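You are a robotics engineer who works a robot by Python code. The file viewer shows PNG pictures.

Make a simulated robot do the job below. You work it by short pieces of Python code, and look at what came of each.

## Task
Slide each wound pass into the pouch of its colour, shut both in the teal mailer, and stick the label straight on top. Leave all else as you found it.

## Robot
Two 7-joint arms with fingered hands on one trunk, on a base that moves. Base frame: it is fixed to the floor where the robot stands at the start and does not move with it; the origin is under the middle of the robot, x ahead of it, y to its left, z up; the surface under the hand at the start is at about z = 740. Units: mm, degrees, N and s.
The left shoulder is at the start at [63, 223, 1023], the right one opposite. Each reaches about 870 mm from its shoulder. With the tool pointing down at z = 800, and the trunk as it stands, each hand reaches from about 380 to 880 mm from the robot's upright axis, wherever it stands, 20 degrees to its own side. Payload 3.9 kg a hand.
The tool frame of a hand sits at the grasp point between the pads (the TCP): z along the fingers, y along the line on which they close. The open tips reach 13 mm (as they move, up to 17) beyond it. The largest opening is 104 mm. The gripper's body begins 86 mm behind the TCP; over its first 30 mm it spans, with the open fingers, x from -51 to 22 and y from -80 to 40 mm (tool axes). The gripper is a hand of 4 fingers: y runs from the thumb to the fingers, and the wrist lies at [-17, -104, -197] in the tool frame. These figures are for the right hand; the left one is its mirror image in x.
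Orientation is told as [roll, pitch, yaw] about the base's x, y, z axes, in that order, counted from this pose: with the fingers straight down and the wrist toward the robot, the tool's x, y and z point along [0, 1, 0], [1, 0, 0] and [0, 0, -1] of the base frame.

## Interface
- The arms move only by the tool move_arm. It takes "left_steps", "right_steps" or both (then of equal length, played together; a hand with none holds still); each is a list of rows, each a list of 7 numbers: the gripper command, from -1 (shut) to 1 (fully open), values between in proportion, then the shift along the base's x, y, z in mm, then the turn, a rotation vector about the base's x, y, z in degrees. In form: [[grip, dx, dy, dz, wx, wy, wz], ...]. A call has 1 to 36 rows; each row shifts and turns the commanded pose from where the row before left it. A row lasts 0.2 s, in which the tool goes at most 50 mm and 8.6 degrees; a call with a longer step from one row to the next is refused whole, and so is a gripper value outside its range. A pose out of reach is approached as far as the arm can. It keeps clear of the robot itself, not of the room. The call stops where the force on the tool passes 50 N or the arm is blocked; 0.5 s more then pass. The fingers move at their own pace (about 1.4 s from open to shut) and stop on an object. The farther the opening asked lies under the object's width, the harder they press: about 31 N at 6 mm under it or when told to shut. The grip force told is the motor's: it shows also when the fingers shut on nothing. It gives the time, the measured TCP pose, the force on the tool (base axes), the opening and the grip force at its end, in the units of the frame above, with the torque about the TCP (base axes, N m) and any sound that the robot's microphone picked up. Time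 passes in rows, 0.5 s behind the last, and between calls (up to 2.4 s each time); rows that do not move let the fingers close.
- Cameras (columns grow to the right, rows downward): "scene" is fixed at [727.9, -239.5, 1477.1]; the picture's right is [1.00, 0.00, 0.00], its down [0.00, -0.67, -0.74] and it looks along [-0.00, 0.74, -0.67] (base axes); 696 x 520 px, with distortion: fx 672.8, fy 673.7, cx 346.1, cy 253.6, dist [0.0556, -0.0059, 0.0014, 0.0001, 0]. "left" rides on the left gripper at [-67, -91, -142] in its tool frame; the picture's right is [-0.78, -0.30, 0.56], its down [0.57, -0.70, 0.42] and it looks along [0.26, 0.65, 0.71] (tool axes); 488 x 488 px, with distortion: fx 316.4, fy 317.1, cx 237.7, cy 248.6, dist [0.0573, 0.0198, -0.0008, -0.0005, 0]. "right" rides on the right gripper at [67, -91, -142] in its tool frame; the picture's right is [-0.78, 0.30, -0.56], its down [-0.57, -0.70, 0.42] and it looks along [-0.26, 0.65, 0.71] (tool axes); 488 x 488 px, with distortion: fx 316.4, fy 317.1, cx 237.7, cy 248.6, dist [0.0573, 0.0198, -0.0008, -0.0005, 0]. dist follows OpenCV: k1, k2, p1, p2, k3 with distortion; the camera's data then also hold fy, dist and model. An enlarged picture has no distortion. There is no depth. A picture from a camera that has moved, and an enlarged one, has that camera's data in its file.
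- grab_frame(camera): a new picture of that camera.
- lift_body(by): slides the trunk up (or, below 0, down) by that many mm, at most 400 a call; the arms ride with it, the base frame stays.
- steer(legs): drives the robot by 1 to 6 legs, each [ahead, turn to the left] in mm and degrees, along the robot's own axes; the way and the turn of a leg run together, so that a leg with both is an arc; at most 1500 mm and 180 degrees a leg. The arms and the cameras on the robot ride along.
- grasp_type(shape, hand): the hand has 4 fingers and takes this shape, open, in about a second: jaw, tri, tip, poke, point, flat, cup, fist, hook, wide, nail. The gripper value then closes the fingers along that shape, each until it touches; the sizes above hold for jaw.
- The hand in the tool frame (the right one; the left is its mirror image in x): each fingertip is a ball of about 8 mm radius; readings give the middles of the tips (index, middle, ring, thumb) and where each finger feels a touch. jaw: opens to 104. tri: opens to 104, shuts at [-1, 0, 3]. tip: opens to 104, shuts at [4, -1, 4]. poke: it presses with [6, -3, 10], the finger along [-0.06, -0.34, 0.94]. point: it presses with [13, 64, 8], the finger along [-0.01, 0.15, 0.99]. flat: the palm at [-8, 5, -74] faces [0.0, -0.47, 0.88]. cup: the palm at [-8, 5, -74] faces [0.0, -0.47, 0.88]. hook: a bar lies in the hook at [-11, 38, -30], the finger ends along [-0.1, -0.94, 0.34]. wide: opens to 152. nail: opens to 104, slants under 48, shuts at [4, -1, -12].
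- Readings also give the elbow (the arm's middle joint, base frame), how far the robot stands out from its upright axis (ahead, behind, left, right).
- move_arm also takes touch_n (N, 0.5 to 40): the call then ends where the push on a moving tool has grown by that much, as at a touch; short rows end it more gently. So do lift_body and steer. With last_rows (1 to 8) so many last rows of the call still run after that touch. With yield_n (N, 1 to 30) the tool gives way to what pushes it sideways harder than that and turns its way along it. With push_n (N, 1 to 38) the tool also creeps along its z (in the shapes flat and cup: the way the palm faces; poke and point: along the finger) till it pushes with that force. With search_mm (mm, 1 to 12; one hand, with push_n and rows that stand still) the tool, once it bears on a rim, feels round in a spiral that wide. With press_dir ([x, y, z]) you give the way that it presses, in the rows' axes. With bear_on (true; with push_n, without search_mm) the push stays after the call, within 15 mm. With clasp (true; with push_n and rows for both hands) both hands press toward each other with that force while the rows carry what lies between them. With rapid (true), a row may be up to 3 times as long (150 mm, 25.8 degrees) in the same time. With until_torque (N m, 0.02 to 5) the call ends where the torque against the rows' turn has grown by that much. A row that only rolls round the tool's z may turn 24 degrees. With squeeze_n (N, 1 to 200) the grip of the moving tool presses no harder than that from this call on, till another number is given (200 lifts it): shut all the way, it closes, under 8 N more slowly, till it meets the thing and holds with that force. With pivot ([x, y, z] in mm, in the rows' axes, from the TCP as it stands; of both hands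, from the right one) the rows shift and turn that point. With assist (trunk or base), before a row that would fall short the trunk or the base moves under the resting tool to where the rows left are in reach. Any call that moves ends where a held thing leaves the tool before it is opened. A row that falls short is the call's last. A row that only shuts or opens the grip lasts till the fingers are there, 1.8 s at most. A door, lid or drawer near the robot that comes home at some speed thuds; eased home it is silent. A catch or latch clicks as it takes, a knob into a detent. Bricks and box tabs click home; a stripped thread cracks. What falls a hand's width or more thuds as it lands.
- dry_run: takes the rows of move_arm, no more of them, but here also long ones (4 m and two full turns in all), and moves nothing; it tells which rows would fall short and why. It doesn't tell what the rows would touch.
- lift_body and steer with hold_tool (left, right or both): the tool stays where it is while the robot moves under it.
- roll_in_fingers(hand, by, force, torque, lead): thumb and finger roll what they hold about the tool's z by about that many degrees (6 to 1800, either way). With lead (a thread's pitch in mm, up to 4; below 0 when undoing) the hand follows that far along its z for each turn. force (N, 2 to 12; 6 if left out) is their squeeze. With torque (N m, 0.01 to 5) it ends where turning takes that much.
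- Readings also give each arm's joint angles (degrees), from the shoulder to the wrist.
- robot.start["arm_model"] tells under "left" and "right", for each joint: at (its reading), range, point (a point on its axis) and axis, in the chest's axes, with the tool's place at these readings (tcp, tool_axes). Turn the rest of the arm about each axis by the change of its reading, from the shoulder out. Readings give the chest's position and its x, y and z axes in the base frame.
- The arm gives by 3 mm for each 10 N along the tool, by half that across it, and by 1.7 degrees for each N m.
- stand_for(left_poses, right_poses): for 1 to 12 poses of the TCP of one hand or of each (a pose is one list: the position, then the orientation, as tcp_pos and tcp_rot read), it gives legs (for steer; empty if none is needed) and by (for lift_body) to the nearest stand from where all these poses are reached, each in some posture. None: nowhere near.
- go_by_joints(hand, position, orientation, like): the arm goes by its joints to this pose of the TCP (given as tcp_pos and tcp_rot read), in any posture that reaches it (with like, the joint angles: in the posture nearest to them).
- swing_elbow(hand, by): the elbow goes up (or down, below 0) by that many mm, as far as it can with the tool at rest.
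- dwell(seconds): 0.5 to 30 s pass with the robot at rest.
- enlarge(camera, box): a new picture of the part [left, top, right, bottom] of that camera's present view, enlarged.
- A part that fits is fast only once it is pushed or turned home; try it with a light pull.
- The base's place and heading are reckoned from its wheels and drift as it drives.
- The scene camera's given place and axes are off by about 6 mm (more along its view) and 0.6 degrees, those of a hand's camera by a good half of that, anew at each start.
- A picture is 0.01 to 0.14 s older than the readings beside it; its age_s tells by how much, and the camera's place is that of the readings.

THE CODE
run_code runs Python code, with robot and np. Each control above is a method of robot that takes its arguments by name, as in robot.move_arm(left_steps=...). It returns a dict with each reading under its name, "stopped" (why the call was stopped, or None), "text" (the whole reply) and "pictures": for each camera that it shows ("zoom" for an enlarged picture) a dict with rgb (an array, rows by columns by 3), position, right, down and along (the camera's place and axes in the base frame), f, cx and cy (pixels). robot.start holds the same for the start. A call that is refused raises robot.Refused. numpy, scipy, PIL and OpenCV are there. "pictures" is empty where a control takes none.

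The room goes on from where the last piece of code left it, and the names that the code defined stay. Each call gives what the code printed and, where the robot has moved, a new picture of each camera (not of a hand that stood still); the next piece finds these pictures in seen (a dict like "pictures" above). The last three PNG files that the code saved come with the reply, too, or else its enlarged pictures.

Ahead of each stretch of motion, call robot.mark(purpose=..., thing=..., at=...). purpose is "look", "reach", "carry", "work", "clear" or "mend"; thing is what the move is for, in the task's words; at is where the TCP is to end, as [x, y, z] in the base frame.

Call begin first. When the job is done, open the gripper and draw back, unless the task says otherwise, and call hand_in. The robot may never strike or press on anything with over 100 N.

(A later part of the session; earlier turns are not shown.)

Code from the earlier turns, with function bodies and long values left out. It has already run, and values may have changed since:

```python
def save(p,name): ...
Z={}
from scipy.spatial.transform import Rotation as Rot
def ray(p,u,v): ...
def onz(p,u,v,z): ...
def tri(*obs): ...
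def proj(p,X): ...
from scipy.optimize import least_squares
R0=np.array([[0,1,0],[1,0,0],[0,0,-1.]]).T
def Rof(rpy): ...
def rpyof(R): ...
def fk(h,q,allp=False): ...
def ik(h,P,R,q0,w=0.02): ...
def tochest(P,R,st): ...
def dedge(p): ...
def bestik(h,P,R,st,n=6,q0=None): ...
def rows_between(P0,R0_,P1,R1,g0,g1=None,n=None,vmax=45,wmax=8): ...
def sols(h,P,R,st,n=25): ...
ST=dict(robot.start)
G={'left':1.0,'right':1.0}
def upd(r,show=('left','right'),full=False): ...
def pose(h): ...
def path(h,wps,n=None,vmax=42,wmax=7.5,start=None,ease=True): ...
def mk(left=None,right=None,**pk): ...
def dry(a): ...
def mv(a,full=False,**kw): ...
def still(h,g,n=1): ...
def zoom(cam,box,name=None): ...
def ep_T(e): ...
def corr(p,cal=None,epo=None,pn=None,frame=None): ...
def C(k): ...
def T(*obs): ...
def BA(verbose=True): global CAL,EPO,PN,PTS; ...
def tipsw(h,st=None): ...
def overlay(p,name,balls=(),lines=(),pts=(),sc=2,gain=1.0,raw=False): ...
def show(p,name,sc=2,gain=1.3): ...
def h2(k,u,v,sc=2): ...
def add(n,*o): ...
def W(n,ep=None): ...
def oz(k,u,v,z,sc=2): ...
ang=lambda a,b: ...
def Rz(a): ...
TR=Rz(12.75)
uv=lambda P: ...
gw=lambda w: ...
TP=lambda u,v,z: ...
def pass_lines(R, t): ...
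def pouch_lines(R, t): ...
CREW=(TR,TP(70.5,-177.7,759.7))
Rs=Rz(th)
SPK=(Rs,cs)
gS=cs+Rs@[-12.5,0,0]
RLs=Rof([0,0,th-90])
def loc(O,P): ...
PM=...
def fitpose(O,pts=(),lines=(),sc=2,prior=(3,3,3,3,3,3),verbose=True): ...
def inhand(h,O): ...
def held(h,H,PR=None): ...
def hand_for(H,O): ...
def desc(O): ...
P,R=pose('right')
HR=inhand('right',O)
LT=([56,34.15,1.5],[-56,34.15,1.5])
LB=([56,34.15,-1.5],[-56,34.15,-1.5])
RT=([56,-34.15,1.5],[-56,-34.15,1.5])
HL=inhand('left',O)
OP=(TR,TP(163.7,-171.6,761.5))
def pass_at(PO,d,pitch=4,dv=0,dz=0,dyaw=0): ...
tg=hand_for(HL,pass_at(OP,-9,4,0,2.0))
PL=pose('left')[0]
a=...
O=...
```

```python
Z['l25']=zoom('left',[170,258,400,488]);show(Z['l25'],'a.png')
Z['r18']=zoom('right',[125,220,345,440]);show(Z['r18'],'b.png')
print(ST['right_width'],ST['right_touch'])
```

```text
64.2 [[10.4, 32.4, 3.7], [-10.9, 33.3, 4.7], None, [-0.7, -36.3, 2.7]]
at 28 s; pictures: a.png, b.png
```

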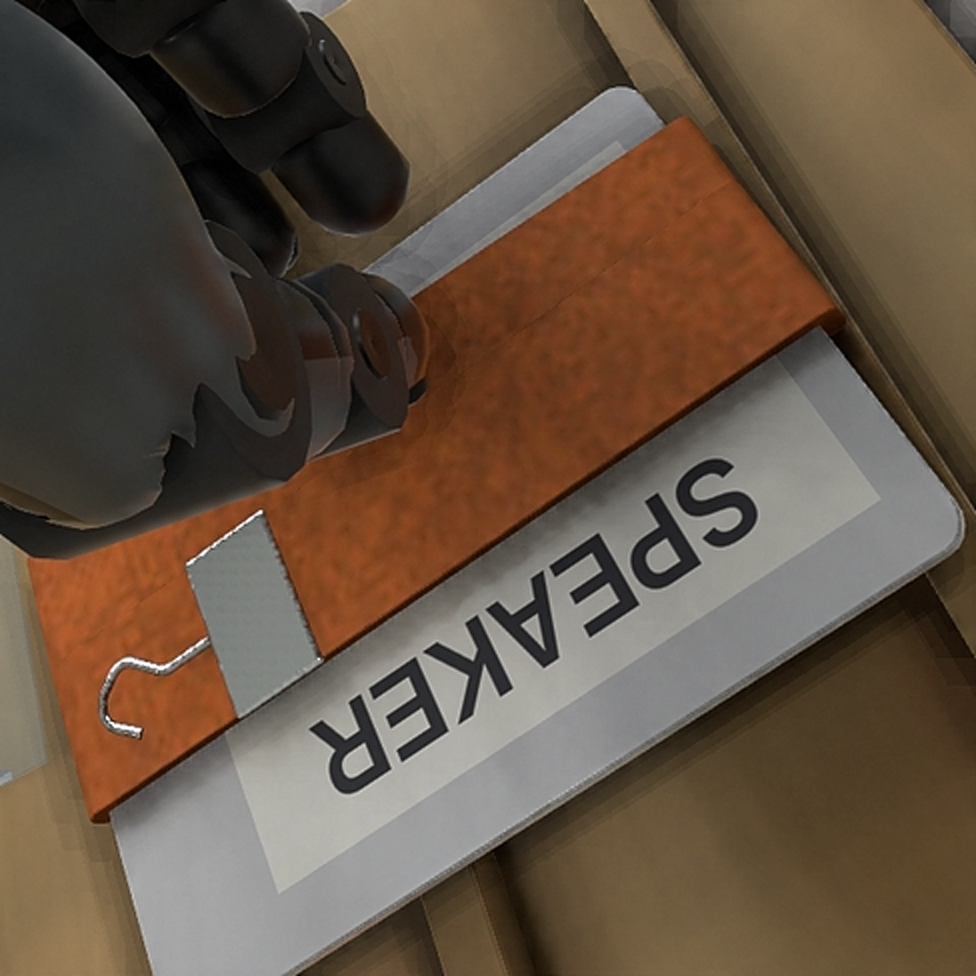

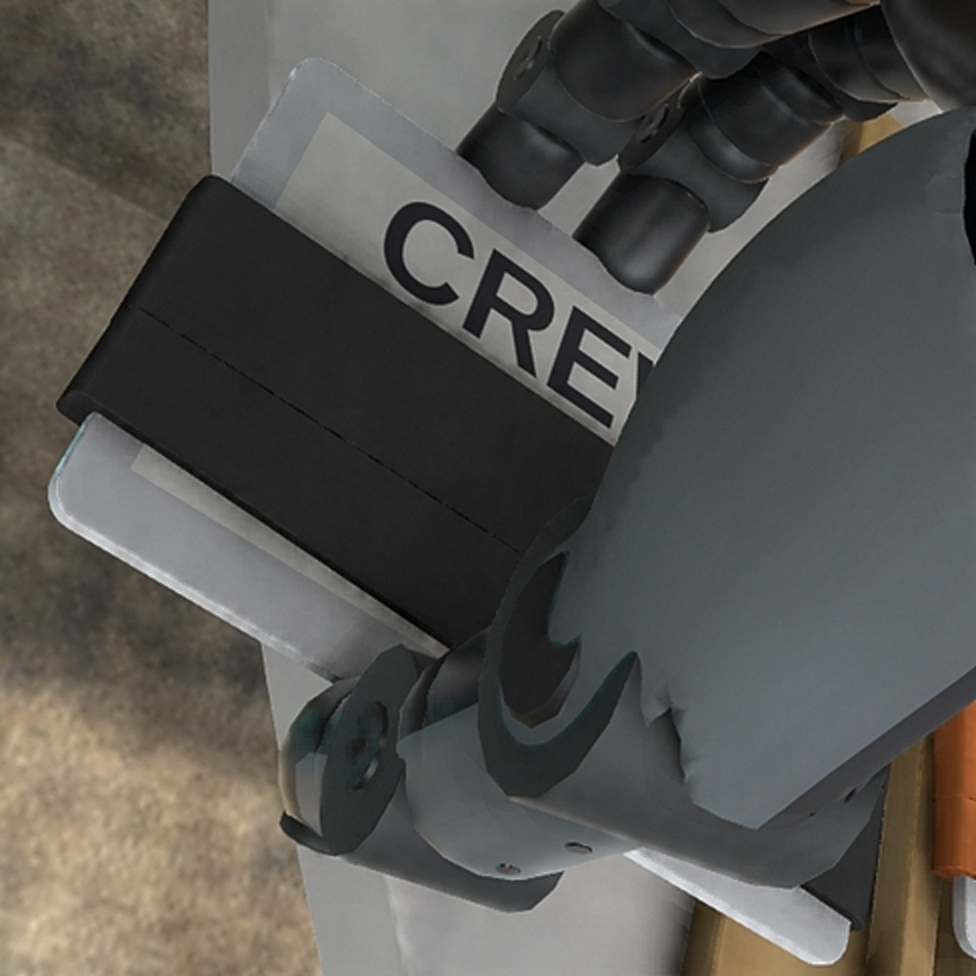

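```python
CL=[[18.3,8.4,4.0],[31.7,8.3,4.0],[18.4,-12.2,4.2],[31.7,-12.2,4.3]]
O=fitpose((TR,TP(92,-135,759.8)),pts=[('l25',881,498,PM['RL']),('l25',616,140,PM['RR']),('l25',280,893,PM['FL']),('l25',322,661,CL[0]),('l25',239,717,CL[1]),('l25',262,511,CL[2]),('l25',187,563,CL[3]),('r17',363,148,PM['FL']),('r17',417,567,CL[3])],
  lines=[('l25',940,565,*LB),('l25',300,974,*LB),('l25',600,91,*RT),('l25',370,270,*RT)],prior=(30,30,10,10,10,10))
print(desc(O));SPK2=O
for X in ([-58.7,-8,0],[58.7,-8,0],[-56,34,0],[-56,-34,0],[56,34,0],[56,-34,0]): print(uv(O[0]@X+O[1]))
overlay(Z['l25'],'a.png',lines=pass_lines(*O)+[[TP(u,-10,755.7),TP(u,-219,755.7)] for u in(30.6,38.4,100.5,108.5)])
```

```text
fit [-2.7 -3.7 -0.2  0.6  0.1  6.1] res [ 0.6  0.9  0.6 -0.5 -2.7  0.5 -1.7 -0.2 -1.5 -0.6 -1.5 -0.3 -1.6  0.4 -4.5 -3.9 -7.5 -2.5  1.9  3.  -1.5  2.2]
(array([  89.3, -138.7,  759.6]), array([0.6, 0. , 6.1]))
[  31.8 -152.9  759.5]
[ 148.5 -140.4  759.5]
[  30.  -110.8  759.9]
[  37.2 -178.4  759.3]
[141.4 -99.  759.9]
[ 148.6 -166.6  759.2]
at 28 s; pictures: a.png
```

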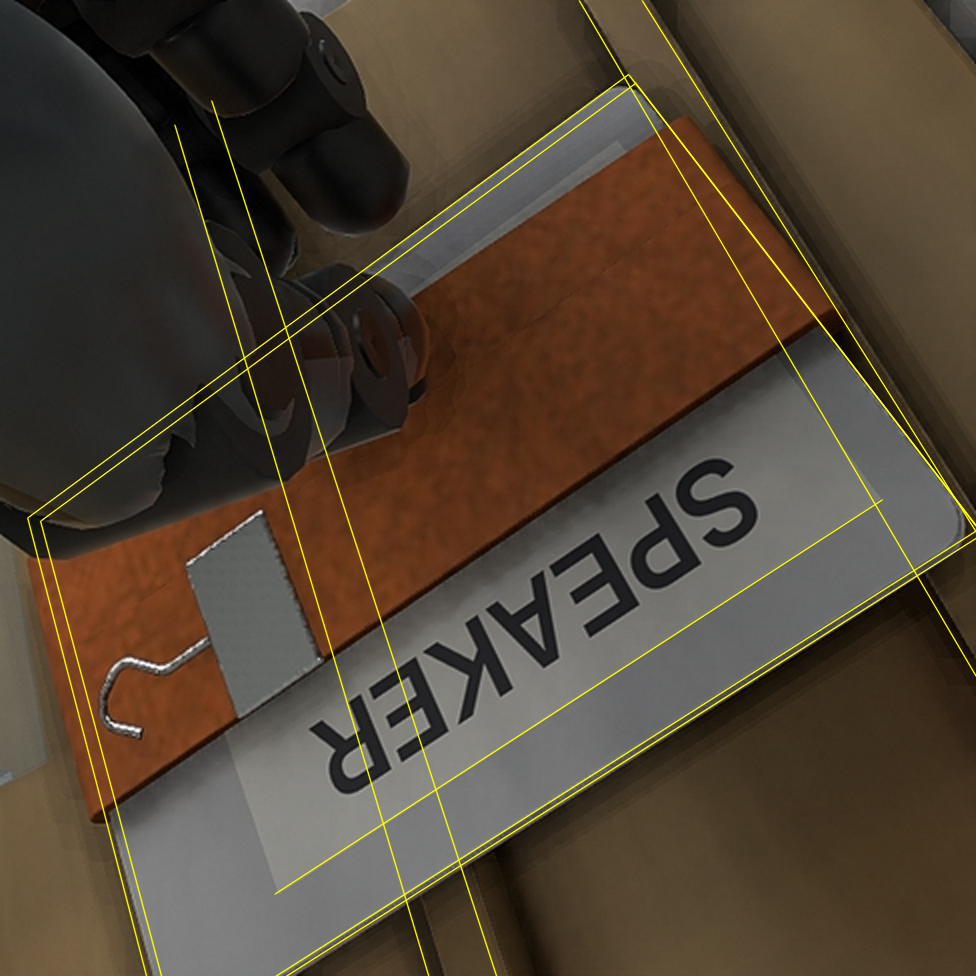

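```python
Rs=Rz(12.75+6.1);cs=TP(88.8,-138.7,759.8);SPK2=(Rs,cs)
g=cs+Rs@[-24,-1.0,0];RLs=Rof([0,0,18.85-90])
G['left']=gw(28.4)
a=mk(left=[(g*[1,1,0]+[0,0,783],RLs,gw(86))],vmax=12)
robot.mark(purpose='mend',thing='the SPEAKER pass',at=[round(g[0]),round(g[1]),763])
a['left_steps']=[[gw(86)]+r_[1:] for r_ in a['left_steps']]+[[gw(86),0,0,0,0,0,0]]
r=mv(a)
Z['l26']=zoom('left',[150,200,438,488]);overlay(Z['l26'],'a.png',lines=pass_lines(*SPK2),balls=tipsw('left'),gain=1.4)
print(uv(pose('left')[0]),[uv(x) for x in tipsw('left')])
```

```text
t 29.7 stopped: None
   left_tcp_pos: [698.7, 53.0, 782.5]
   left_tcp_rot: [-0.1, 0.0, -71.1]
   left_force: [0.0, -0.5, -0.3]
   left_wrist_torque: [0.01, -0.02, -0.02]
   left_width: 87.3
   left_grip_force: 0.1
   left_fingertips: [[-11.4, 50.2, 4.4], [10.7, 50.7, 4.2], [29.7, -6.7, -53.8], [0.3, -51.9, 2.6]]
   left_joint angles: [44.6, 51.5, -42.6, 115.9, 76.6, -67.1, -9.8]
   left_elbow: [444.6, 410.1, 916.5]
   left joints allow a turn about the tool's z of: [170.0, -90.0]
   robot x, y, heading: [168.2, -0.0, 0.5]
   chest position: [168.7, -0.4, 1021.8]
[  65.  -144.   782.5] [array([  59.1, -195.2,  778.1]), array([  81.1, -193.3,  778.3]), array([  93.9, -134.2,  836.2]), array([ 59.8, -92.4, 779.9])]
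at 30 s; pictures: scene, left, a.png
```

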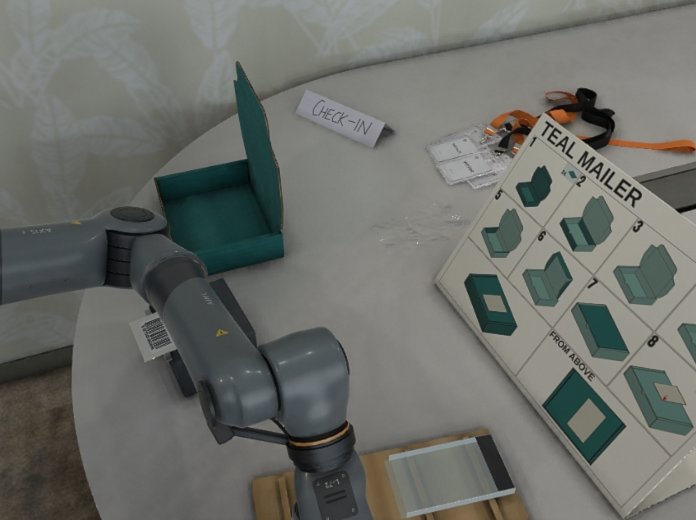

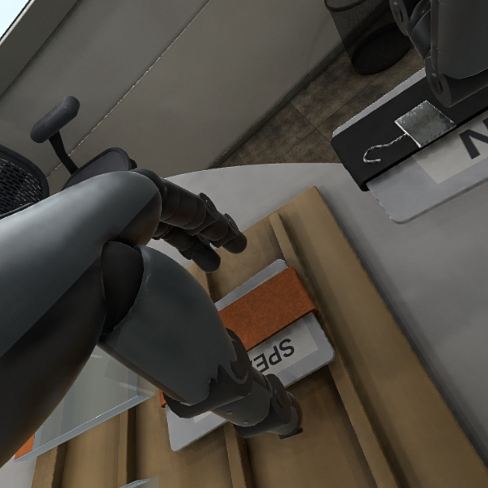

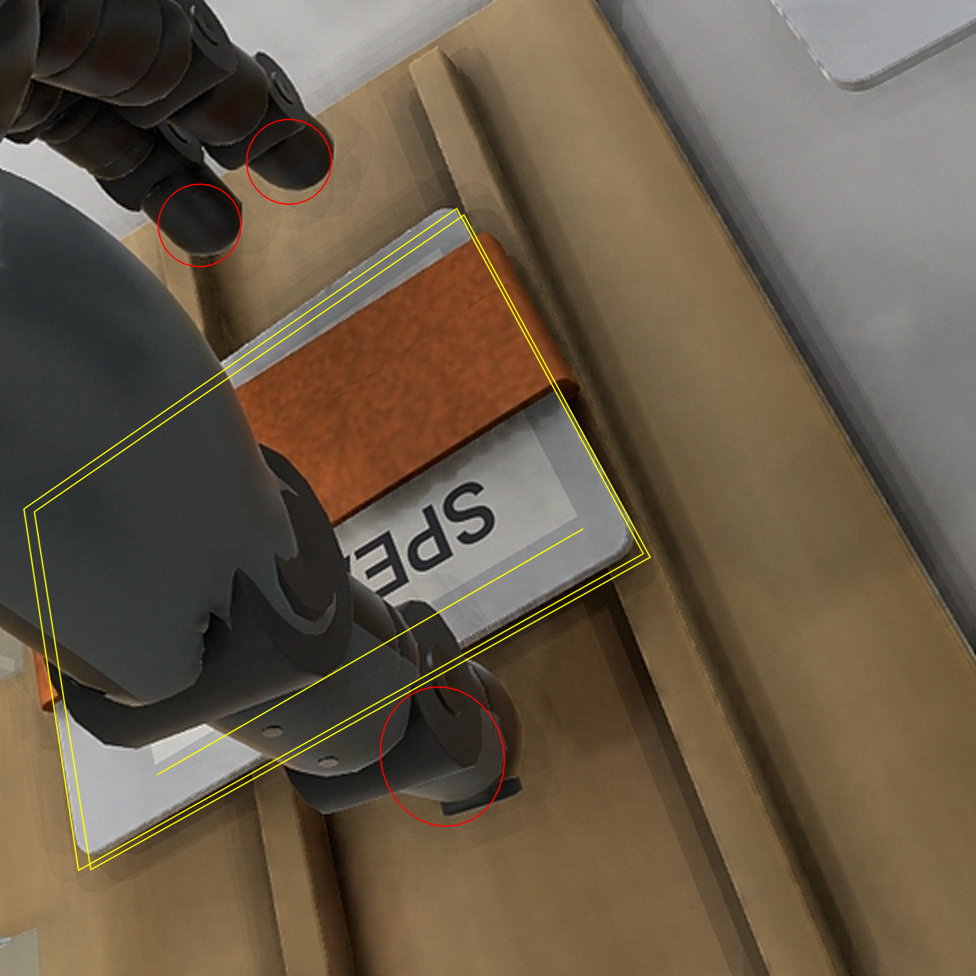

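```python
O=fitpose(SPK2,pts=[('l26',576,520,PM['RL']),('l26',437,248,PM['RR']),('l26',154,763,PM['FL'])],lines=[('l26',610,566,*LB),('l26',130,838,*LB),('l26',430,215,*RT),('l26',225,357,*RT)],prior=(3,3,.05,.05,.05,3))
SPK2=O;print(desc(O));Rs,cs=O
g=cs+Rs@[-24,-1.0,0];RLs=Rof([0,0,rpyof(Rs@R0)[2]-90])
a=mk(left=[(g*[1,1,0]+[0,0,762.7],RLs,gw(80))],vmax=10)
a['left_steps']+=[[-1,0,0,0,0,0,0]]
r=mv(a,squeeze_n=9)
print(uv(pose('left')[0]),[uv(x) for x in tipsw('left')])
Z['l27']=zoom('left',[125,200,385,460]);overlay(Z['l27'],'a.png',lines=pass_lines(*SPK2),balls=tipsw('left'),gain=1.4)
Z['r19']=zoom('right',[378,378,488,488]);overlay(Z['r19'],'b.png',lines=pass_lines(*SPK2)+pouch_lines(*OP),balls=tipsw('left'),gain=1.4)
```

```text
fit [ 0.2 -1.7  0.  -0.   0.   0.1] res [ 0.1 -0.7  0.3  0.9  0.   0.7  0.7  1.2 -0.7 -1.2]
(array([  89.1, -140.4,  759.8]), array([-0. ,  0. ,  6.2]))
t 31.9 stopped: None
   left_tcp_pos: [699.3, 52.1, 762.6]
   left_tcp_rot: [-0.2, 0.1, -71.1]
   left_force: [0.1, 0.7, 0.0]
   left_wrist_torque: [0.0, 0.01, 0.03]
   left_width: 67.0
   left_grip_force: 9.4
   left_fingertips: [[-10.0, 38.8, 3.9], [11.3, 38.6, 3.7], [29.7, -6.7, -53.8], [-0.4, -43.5, 3.4]]
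   left_touch: [[-11.4, 33.1, 3.1], [10.6, 31.9, 3.2], -, [0.3, -35.5, 3.4]]
   left_joint angles: [43.1, 50.9, -43.9, 115.1, 74.9, -65.4, -10.8]
   left_elbow: [439.8, 410.0, 907.5]
   left joints allow a turn about the tool's z of: [170.0, -70.0]
   robot x, y, heading: [168.2, -0.0, 0.5]
   chest position: [168.6, -0.3, 1021.8]
[  65.4 -145.   762.6] [array([  59.6, -184.7,  758.7]), array([  80.8, -182.2,  758.8]), array([  94.4, -135.3,  816.3]), array([  60.3, -101.8,  759.3])]
at 32 s; pictures: scene, left, a.png, b.png
```

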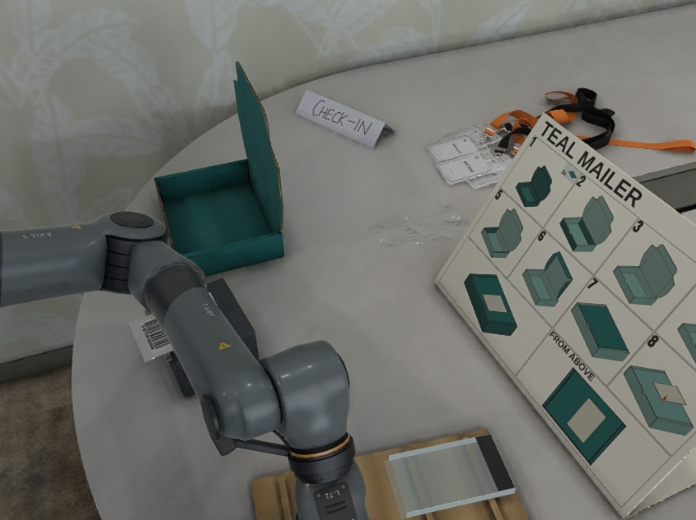

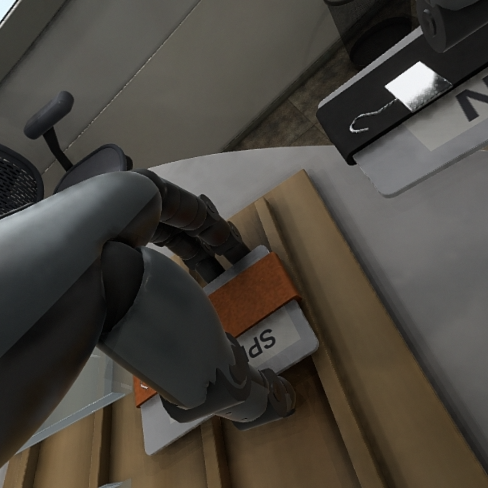

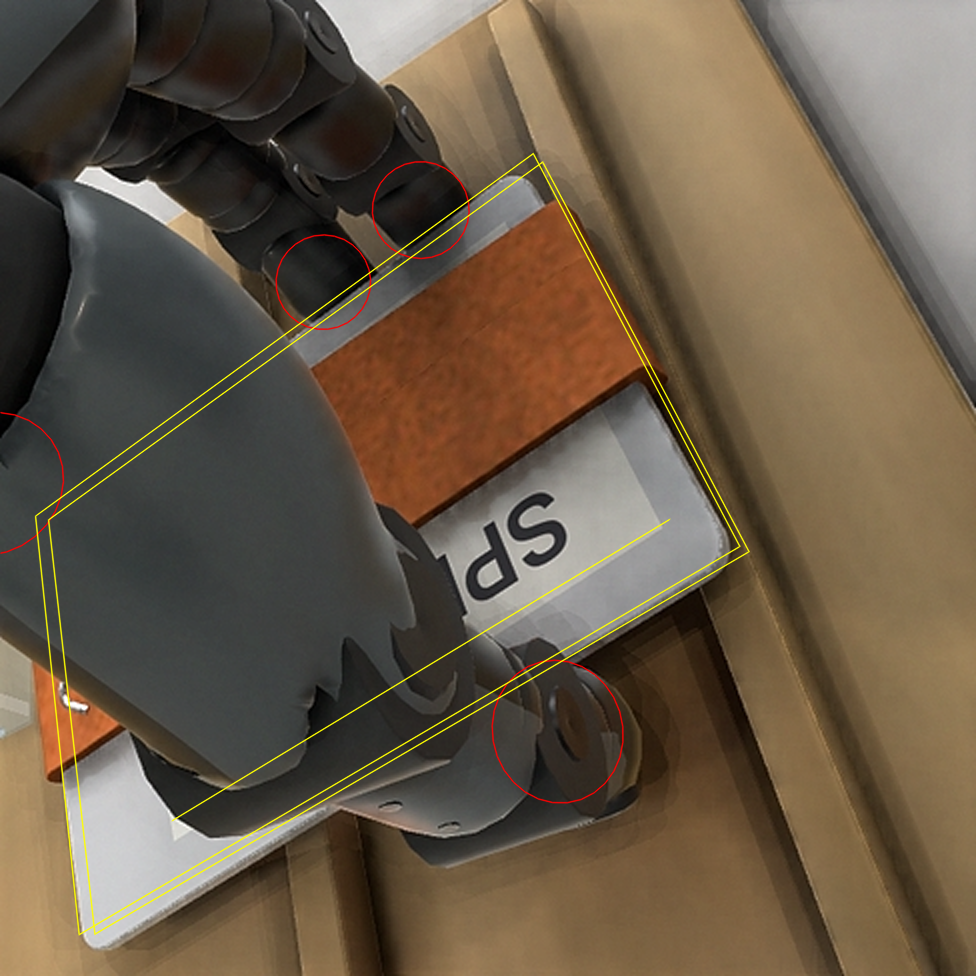

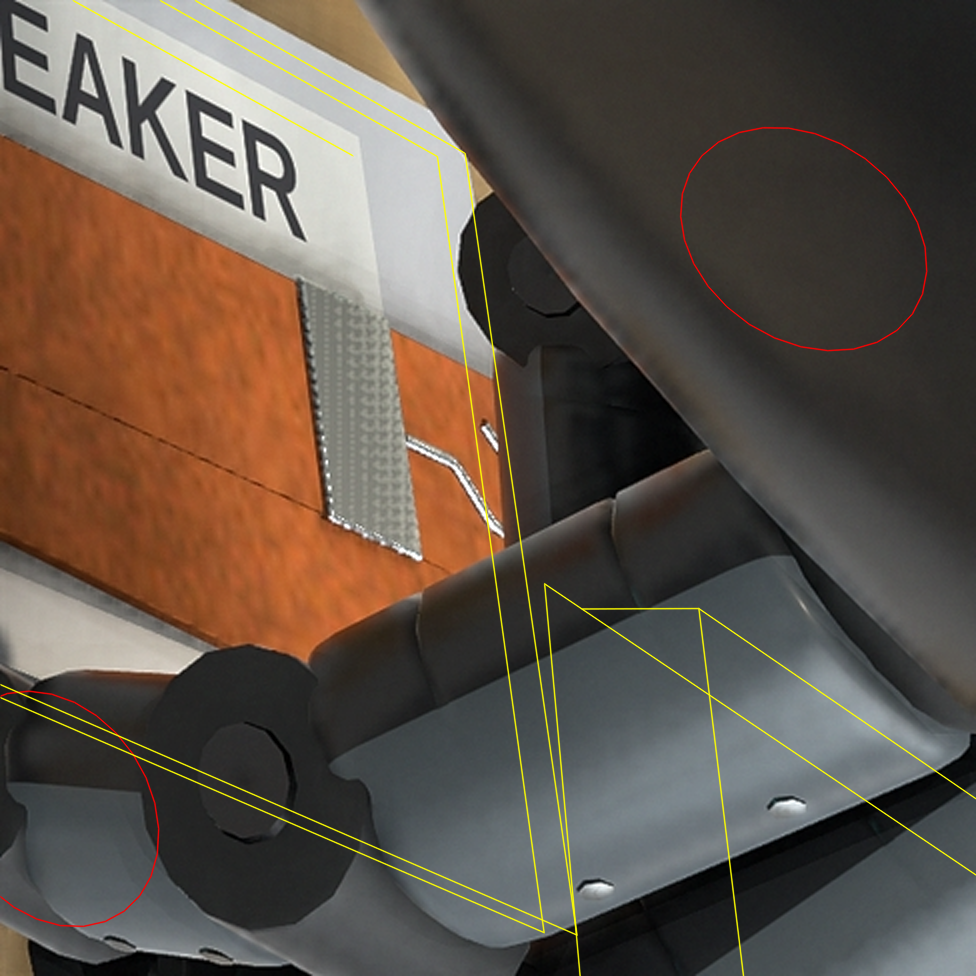

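```python
O=fitpose(SPK2,pts=[('l27',657,528,PM['RL']),('l27',505,222,PM['RR']),('l27',175,839,PM['FL'])],lines=[('l27',705,585,*LB),('l27',130,937,*LB),('l27',495,185,*RT),('l27',295,340,*RT)],prior=(3,3,.05,.05,.05,3))
HL=inhand('left',O);print(desc(O),HL[1])
tg=hand_for(HL,pass_at(OP,-8,3.5,0,1.5));PL=pose('left')[0]
print(uv(tg[0]),rpyof(tg[1]),[uv(tg[0]+tg[1]@np.array(x)) for x in ST['left_fingertips']])
a=mk(left=[(PL+[0,0,7],None,None),(tg[0]+[0,0,2],tg[1],None),(tg[0],tg[1],None)],vmax=9,wmax=2.5)+{} if 0 else mk(left=[(PL+[0,0,7],None,None),(tg[0]+[0,0,1],tg[1],None),(tg[0],tg[1],None)],vmax=9,wmax=2.5)
robot.mark(purpose='carry',thing='the SPEAKER pass',at=tg[0].round().tolist())
r=mv(a)
O=held('left',HL);print(desc(O))
Z['l28']=zoom('left',[80,350,218,488]);overlay(Z['l28'],'a.png',lines=pass_lines(*O)+pouch_lines(*OP),gain=1.4)
Z['l29']=zoom('left',[125,200,385,460]);overlay(Z['l29'],'b.png',lines=pass_lines(*O),gain=1.4)
Z['r20']=zoom('right',[378,378,488,488]);overlay(Z['r20'],'c.png',lines=pass_lines(*O)+pouch_lines(*OP),gain=1.4)
```

```text
fit [ 1.6  1.8 -0.   0.   0.   1.2] res [ 3.8  0.4  0.2 -0.5 -2.8  1.7  0.7  0.3  0.   1.8]
(array([  90.6, -138.5,  759.8]), array([-0. ,  0. ,  7.4])) [25.7 -3.8  2.7]
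[  71.5 -174.9  771. ] [ -3.7   0.  -78.5] [array([  60.5, -213.5,  767.7]), array([  81.7, -213.7,  766.5]), array([ 104.8, -168.9,  822.7]), array([  71.8, -131.4,  767.6])]
t 33.3 stopped: None
   left_tcp_pos: [712.3, 26.1, 771.6]
   left_tcp_rot: [-3.5, 0.1, -78.4]
   left_force: [0.6, 0.4, -0.5]
   left_wrist_torque: [0.0, 0.02, -0.03]
   left_width: 64.0
   left_grip_force: 9.1
   left_fingertips: [[-10.0, 38.8, 3.9], [11.6, 37.6, 4.1], [30.0, -3.7, -63.7], [0.4, -42.2, 3.1]]
   left_touch: [[-10.8, 34.2, 1.4], [10.5, 32.9, 0.9], -, [0.8, -36.3, 3.1]]
   left_joint angles: [49.3, 44.6, -44.6, 105.6, 83.1, -69.9, -19.3]
   left_elbow: [465.9, 377.5, 911.3]
   left joints allow a turn about the tool's z of: [160.0, -80.0]
   robot x, y, heading: [168.2, -0.0, 0.5]
   chest position: [168.8, -0.3, 1021.8]
(array([  97.9, -169.9,  767.3]), array([0.1, 3.3, 0.1]))
at 33 s; pictures: scene, left, a.png, b.png, c.png
```

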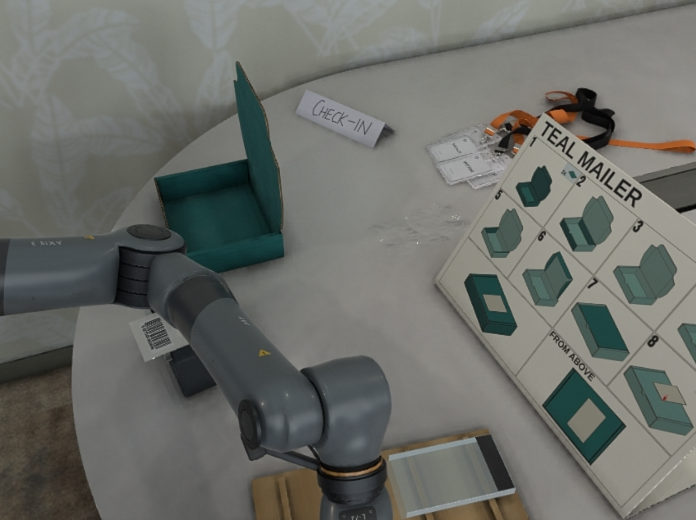

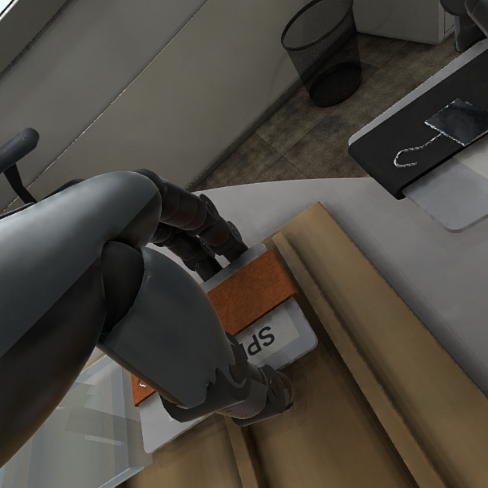

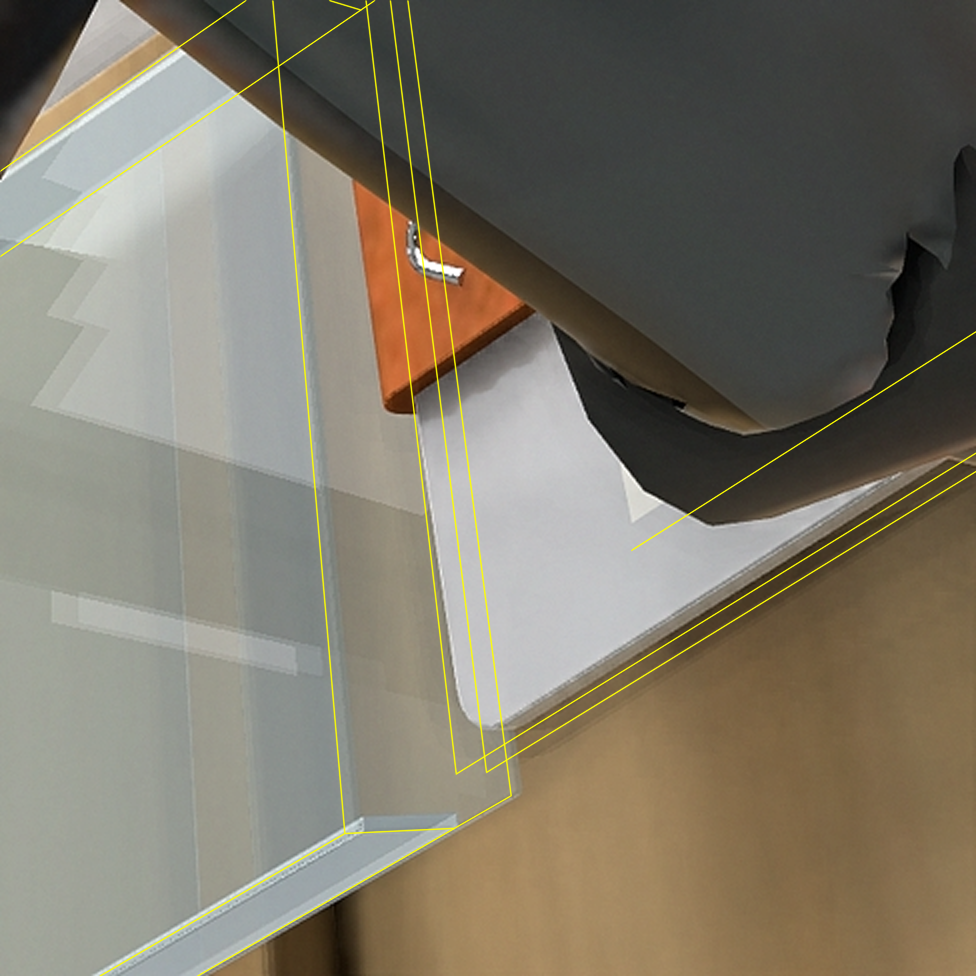

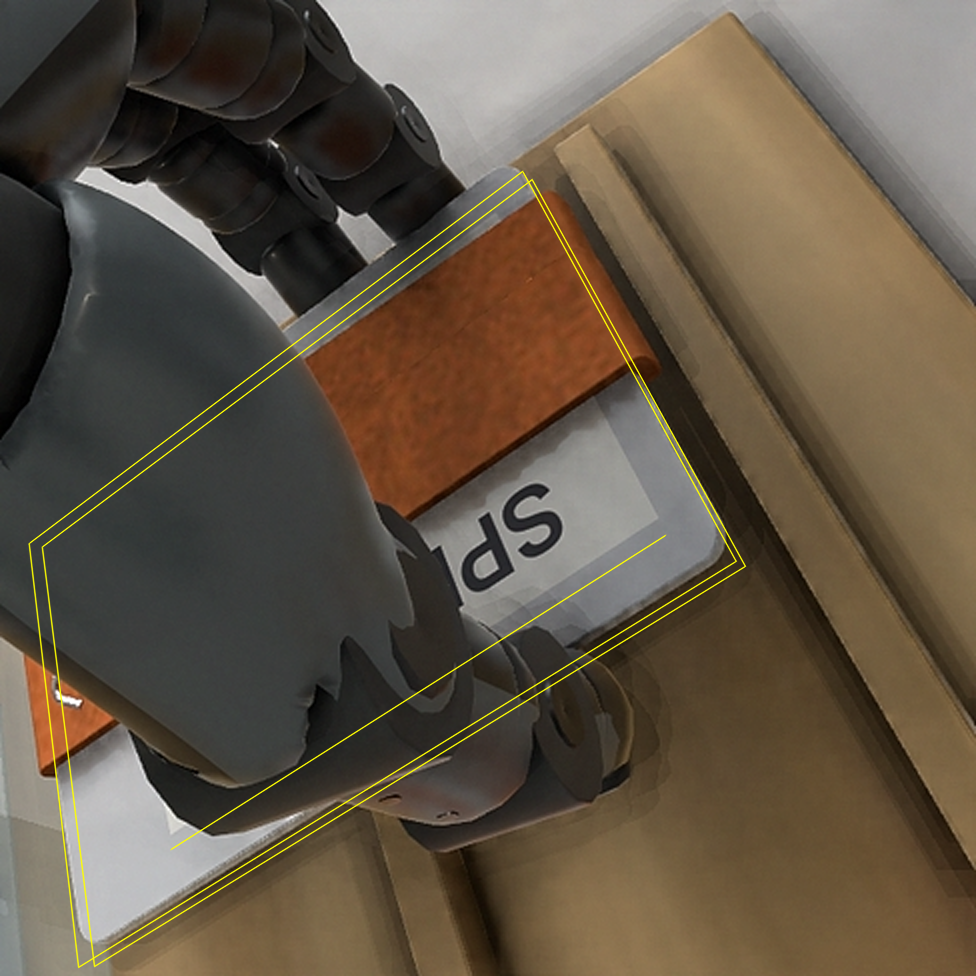

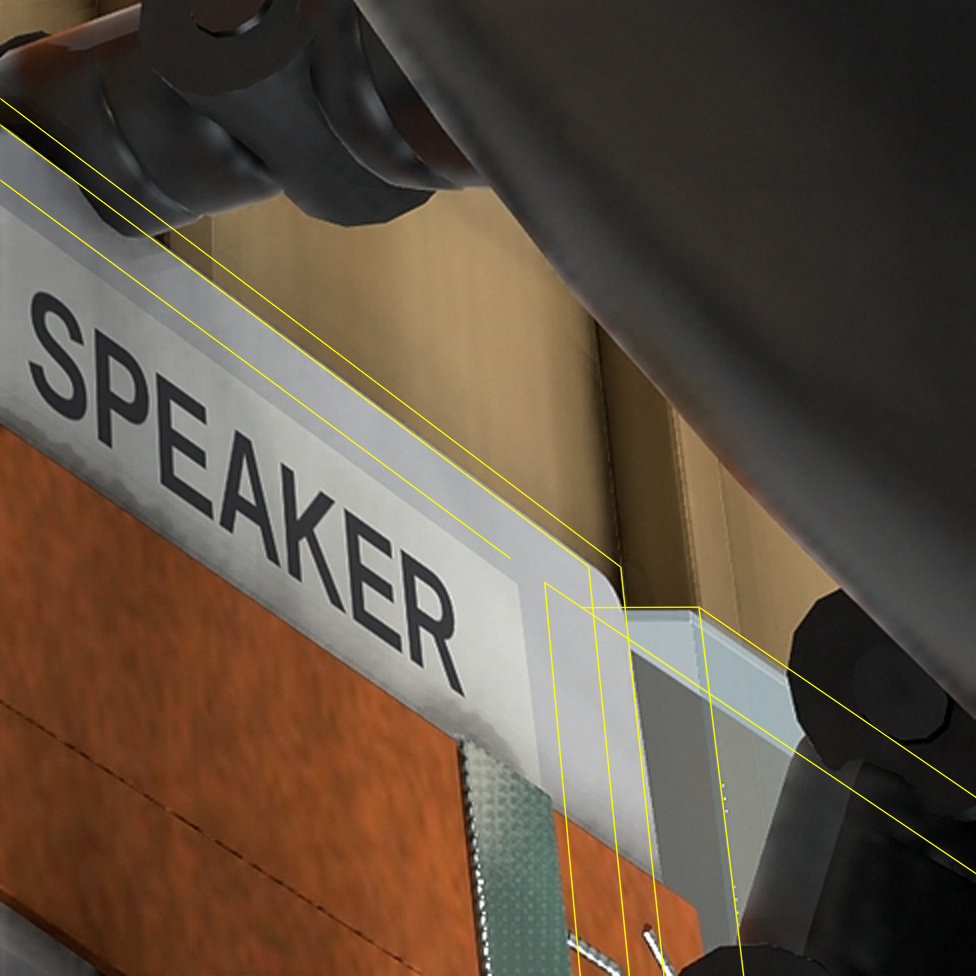

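```python
b=36.1;hh=5.7
OP2=fitpose(OP,pts=[('l28',363,830,[0,b,hh]),('l28',520,792,[-6,b,-hh]),('l28',457,827,[0,b,-hh]),('r20',690,610,[0,b,hh]),('l24',498,642,[0,b,hh]),('l24',636,617,[-6,b,-hh])][:4],
   lines=[('l28',200,975,[0,b,-hh],[127,b,-hh]),('l28',178,48,[0,-b,hh],[127,-b,hh]),('l28',5,172,[0,-b,hh],[127,-b,hh])],prior=(3,3,.05,.05,.05,.3))
print(desc(OP2))
O=fitpose(held('left',HL),pts=[('l29',657,519,PM['RL']),('l28',632,522,PM['FL']),('r20',517,582,PM['FL']),('r20',463,738,CL[0]),('r20',552,796,CL[1])],
  lines=[('l29',705,575,*LB),('l29',590,640,*LB),('l28',530,722,*LB),('l28',890,487,*LB),('l29',495,170,*RT),('l29',285,325,*RT),('r20',570,556,*LT),('r20',5,128,*LT),('l28',455,680,[56,34,1.5],[56,-34,1.5])],prior=(3,3,3,5,5,5))
print(desc(O));
for X in ([58.7,8,0],[58.7,-25,0],[56,34.15,0],[56,-34.15,0]): print(X,loc(OP2,O[0]@X+O[1]))
overlay(Z['l28'],'a.png',lines=pass_lines(*O)+pouch_lines(*OP2),gain=1.4);overlay(Z['r20'],'b.png',lines=pass_lines(*O)+pouch_lines(*OP2),gain=1.4)
```

```text
fit [-0.8  0.1 -0.  -0.  -0.   0.1] res [-5.  -0.1 -0.4  0.   2.7 -1.1  1.4 -4.1  0.5  0.1 -1.3]
(array([ 162.9, -171.5,  761.5]), array([-0. , -0. ,  0.1]))
fit [ 0.2 -2.1  1.5 -3.   0.2 -0. ] res [-0.5  1.1 -3.3  0.  -2.4  0.2 -3.5 -3.2 -4.1 -0.6  2.5 -0.3  4.4 -0.4  3.4  1.2 -0.6  0.1  4.5]
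(array([  98.2, -172.1,  768.8]), array([-3. ,  3.5,  0.1]))
[58.7, 8, 0] [-6.1  7.5  3.3]
[58.7, -25, 0] [ -6.  -25.5   5. ]
[56, 34.15, 0] [-8.9 33.6  2.2]
[56, -34.15, 0] [ -8.7 -34.6   5.7]
at 33 s; pictures: a.png, b.png
```

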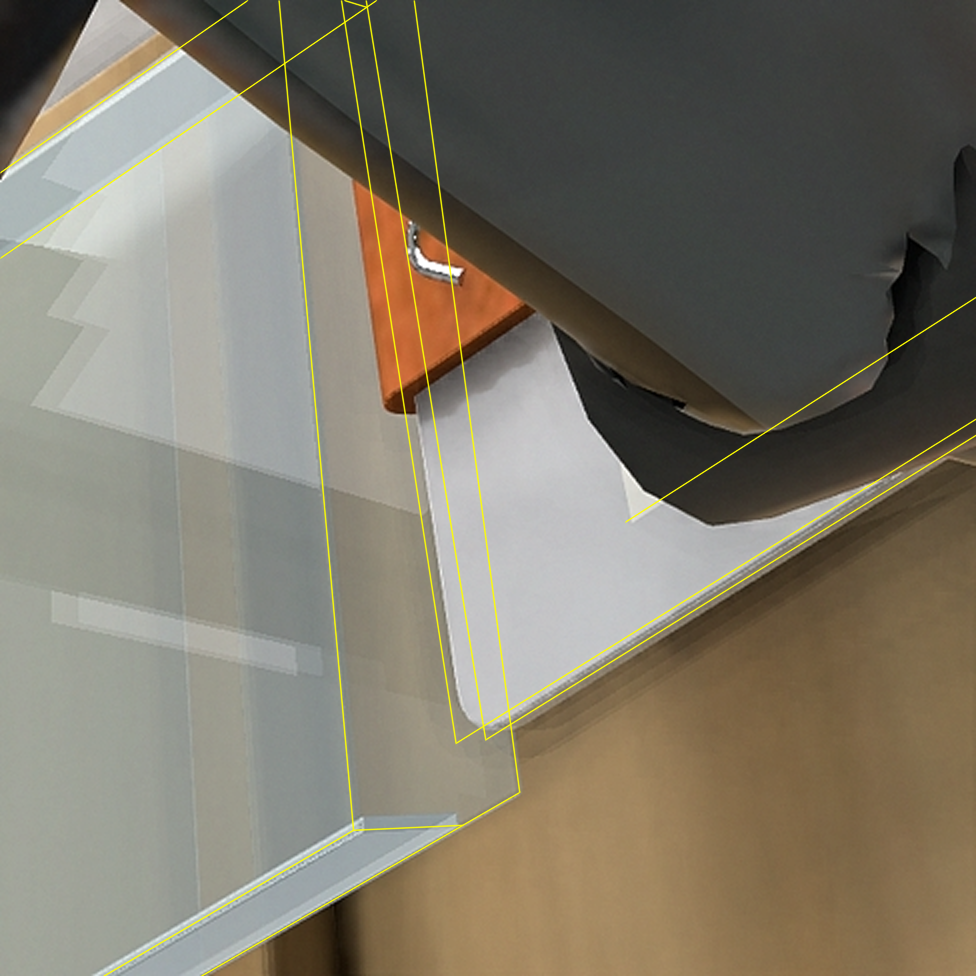

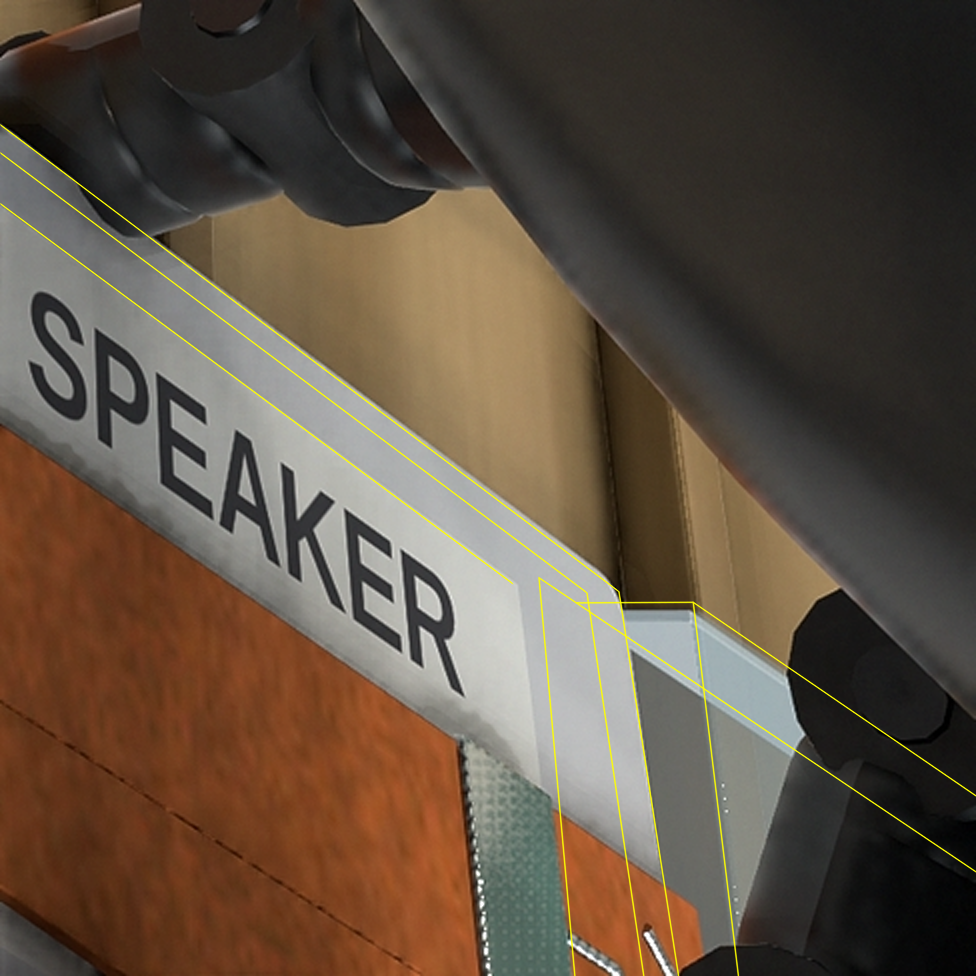

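```python
HL=inhand('left',O);OP=OP2
t1=hand_for(HL,pass_at(OP,-4,5.3,0,-0.4));t2=hand_for(HL,pass_at(OP,12,5.3,0,-0.5))
print(uv(t2[0]),rpyof(t2[1]),[uv(t2[0]+t2[1]@np.array(x)) for x in ST['left_fingertips']])
rows=rows_between(*pose('left'),*t1,-1,n=3)+rows_between(*t1,*t2,-1,n=4)
robot.mark(purpose='work',thing='the SPEAKER pass into the orange pouch',at=t2[0].round().tolist())
r=mv({'left_steps':rows},squeeze_n=4)
O=held('left',HL);print(desc(O))
Z['l30']=zoom('left',[80,350,218,488]);overlay(Z['l30'],'a.png',lines=pass_lines(*O)+pouch_lines(*OP),gain=1.4)
Z['r21']=zoom('right',[378,378,488,488]);overlay(Z['r21'],'c.png',lines=pass_lines(*O)+pouch_lines(*OP),gain=1.4)
```

```text
[  90.7 -172.8  770. ] [ -5.4   3.  -78.7] [array([  79.4, -211.1,  765. ]), array([ 100.9, -210.4,  762.9]), array([ 126.6, -173.2,  830.7]), array([  91.9, -130.5,  769.1])]
t 35.1 stopped: None
   left_tcp_pos: [729.8, 29.4, 770.7]
   left_tcp_rot: [-5.4, 2.6, -79.2]
   left_force: [-3.3, -0.4, -0.2]
   left_wrist_torque: [0.01, 0.02, -0.14]
   left_width: 64.0
   left_grip_force: 4.2
   left_fingertips: [[-10.0, 38.8, 3.9], [10.8, 39.0, 4.6], [30.4, -4.7, -61.8], [-0.1, -43.0, 2.7]]
   left_touch: [[-10.5, 32.5, 1.4], [14.8, 37.3, 7.6], -, [-0.2, -35.3, 2.9]]
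   left_joint angles: [53.0, 41.8, -45.5, 98.3, 85.6, -73.4, -22.1]
   left_elbow: [480.1, 360.2, 917.4]
   left joints allow a turn about the tool's z of: [100.0, -80.0]
   robot x, y, heading: [168.2, -0.0, 0.5]
   chest position: [168.3, -0.5, 1021.8]
(array([ 115.9, -172.9,  767.1]), array([-0.4,  5.3, -0.5]))
at 35 s; pictures: scene, left, a.png, c.png
```

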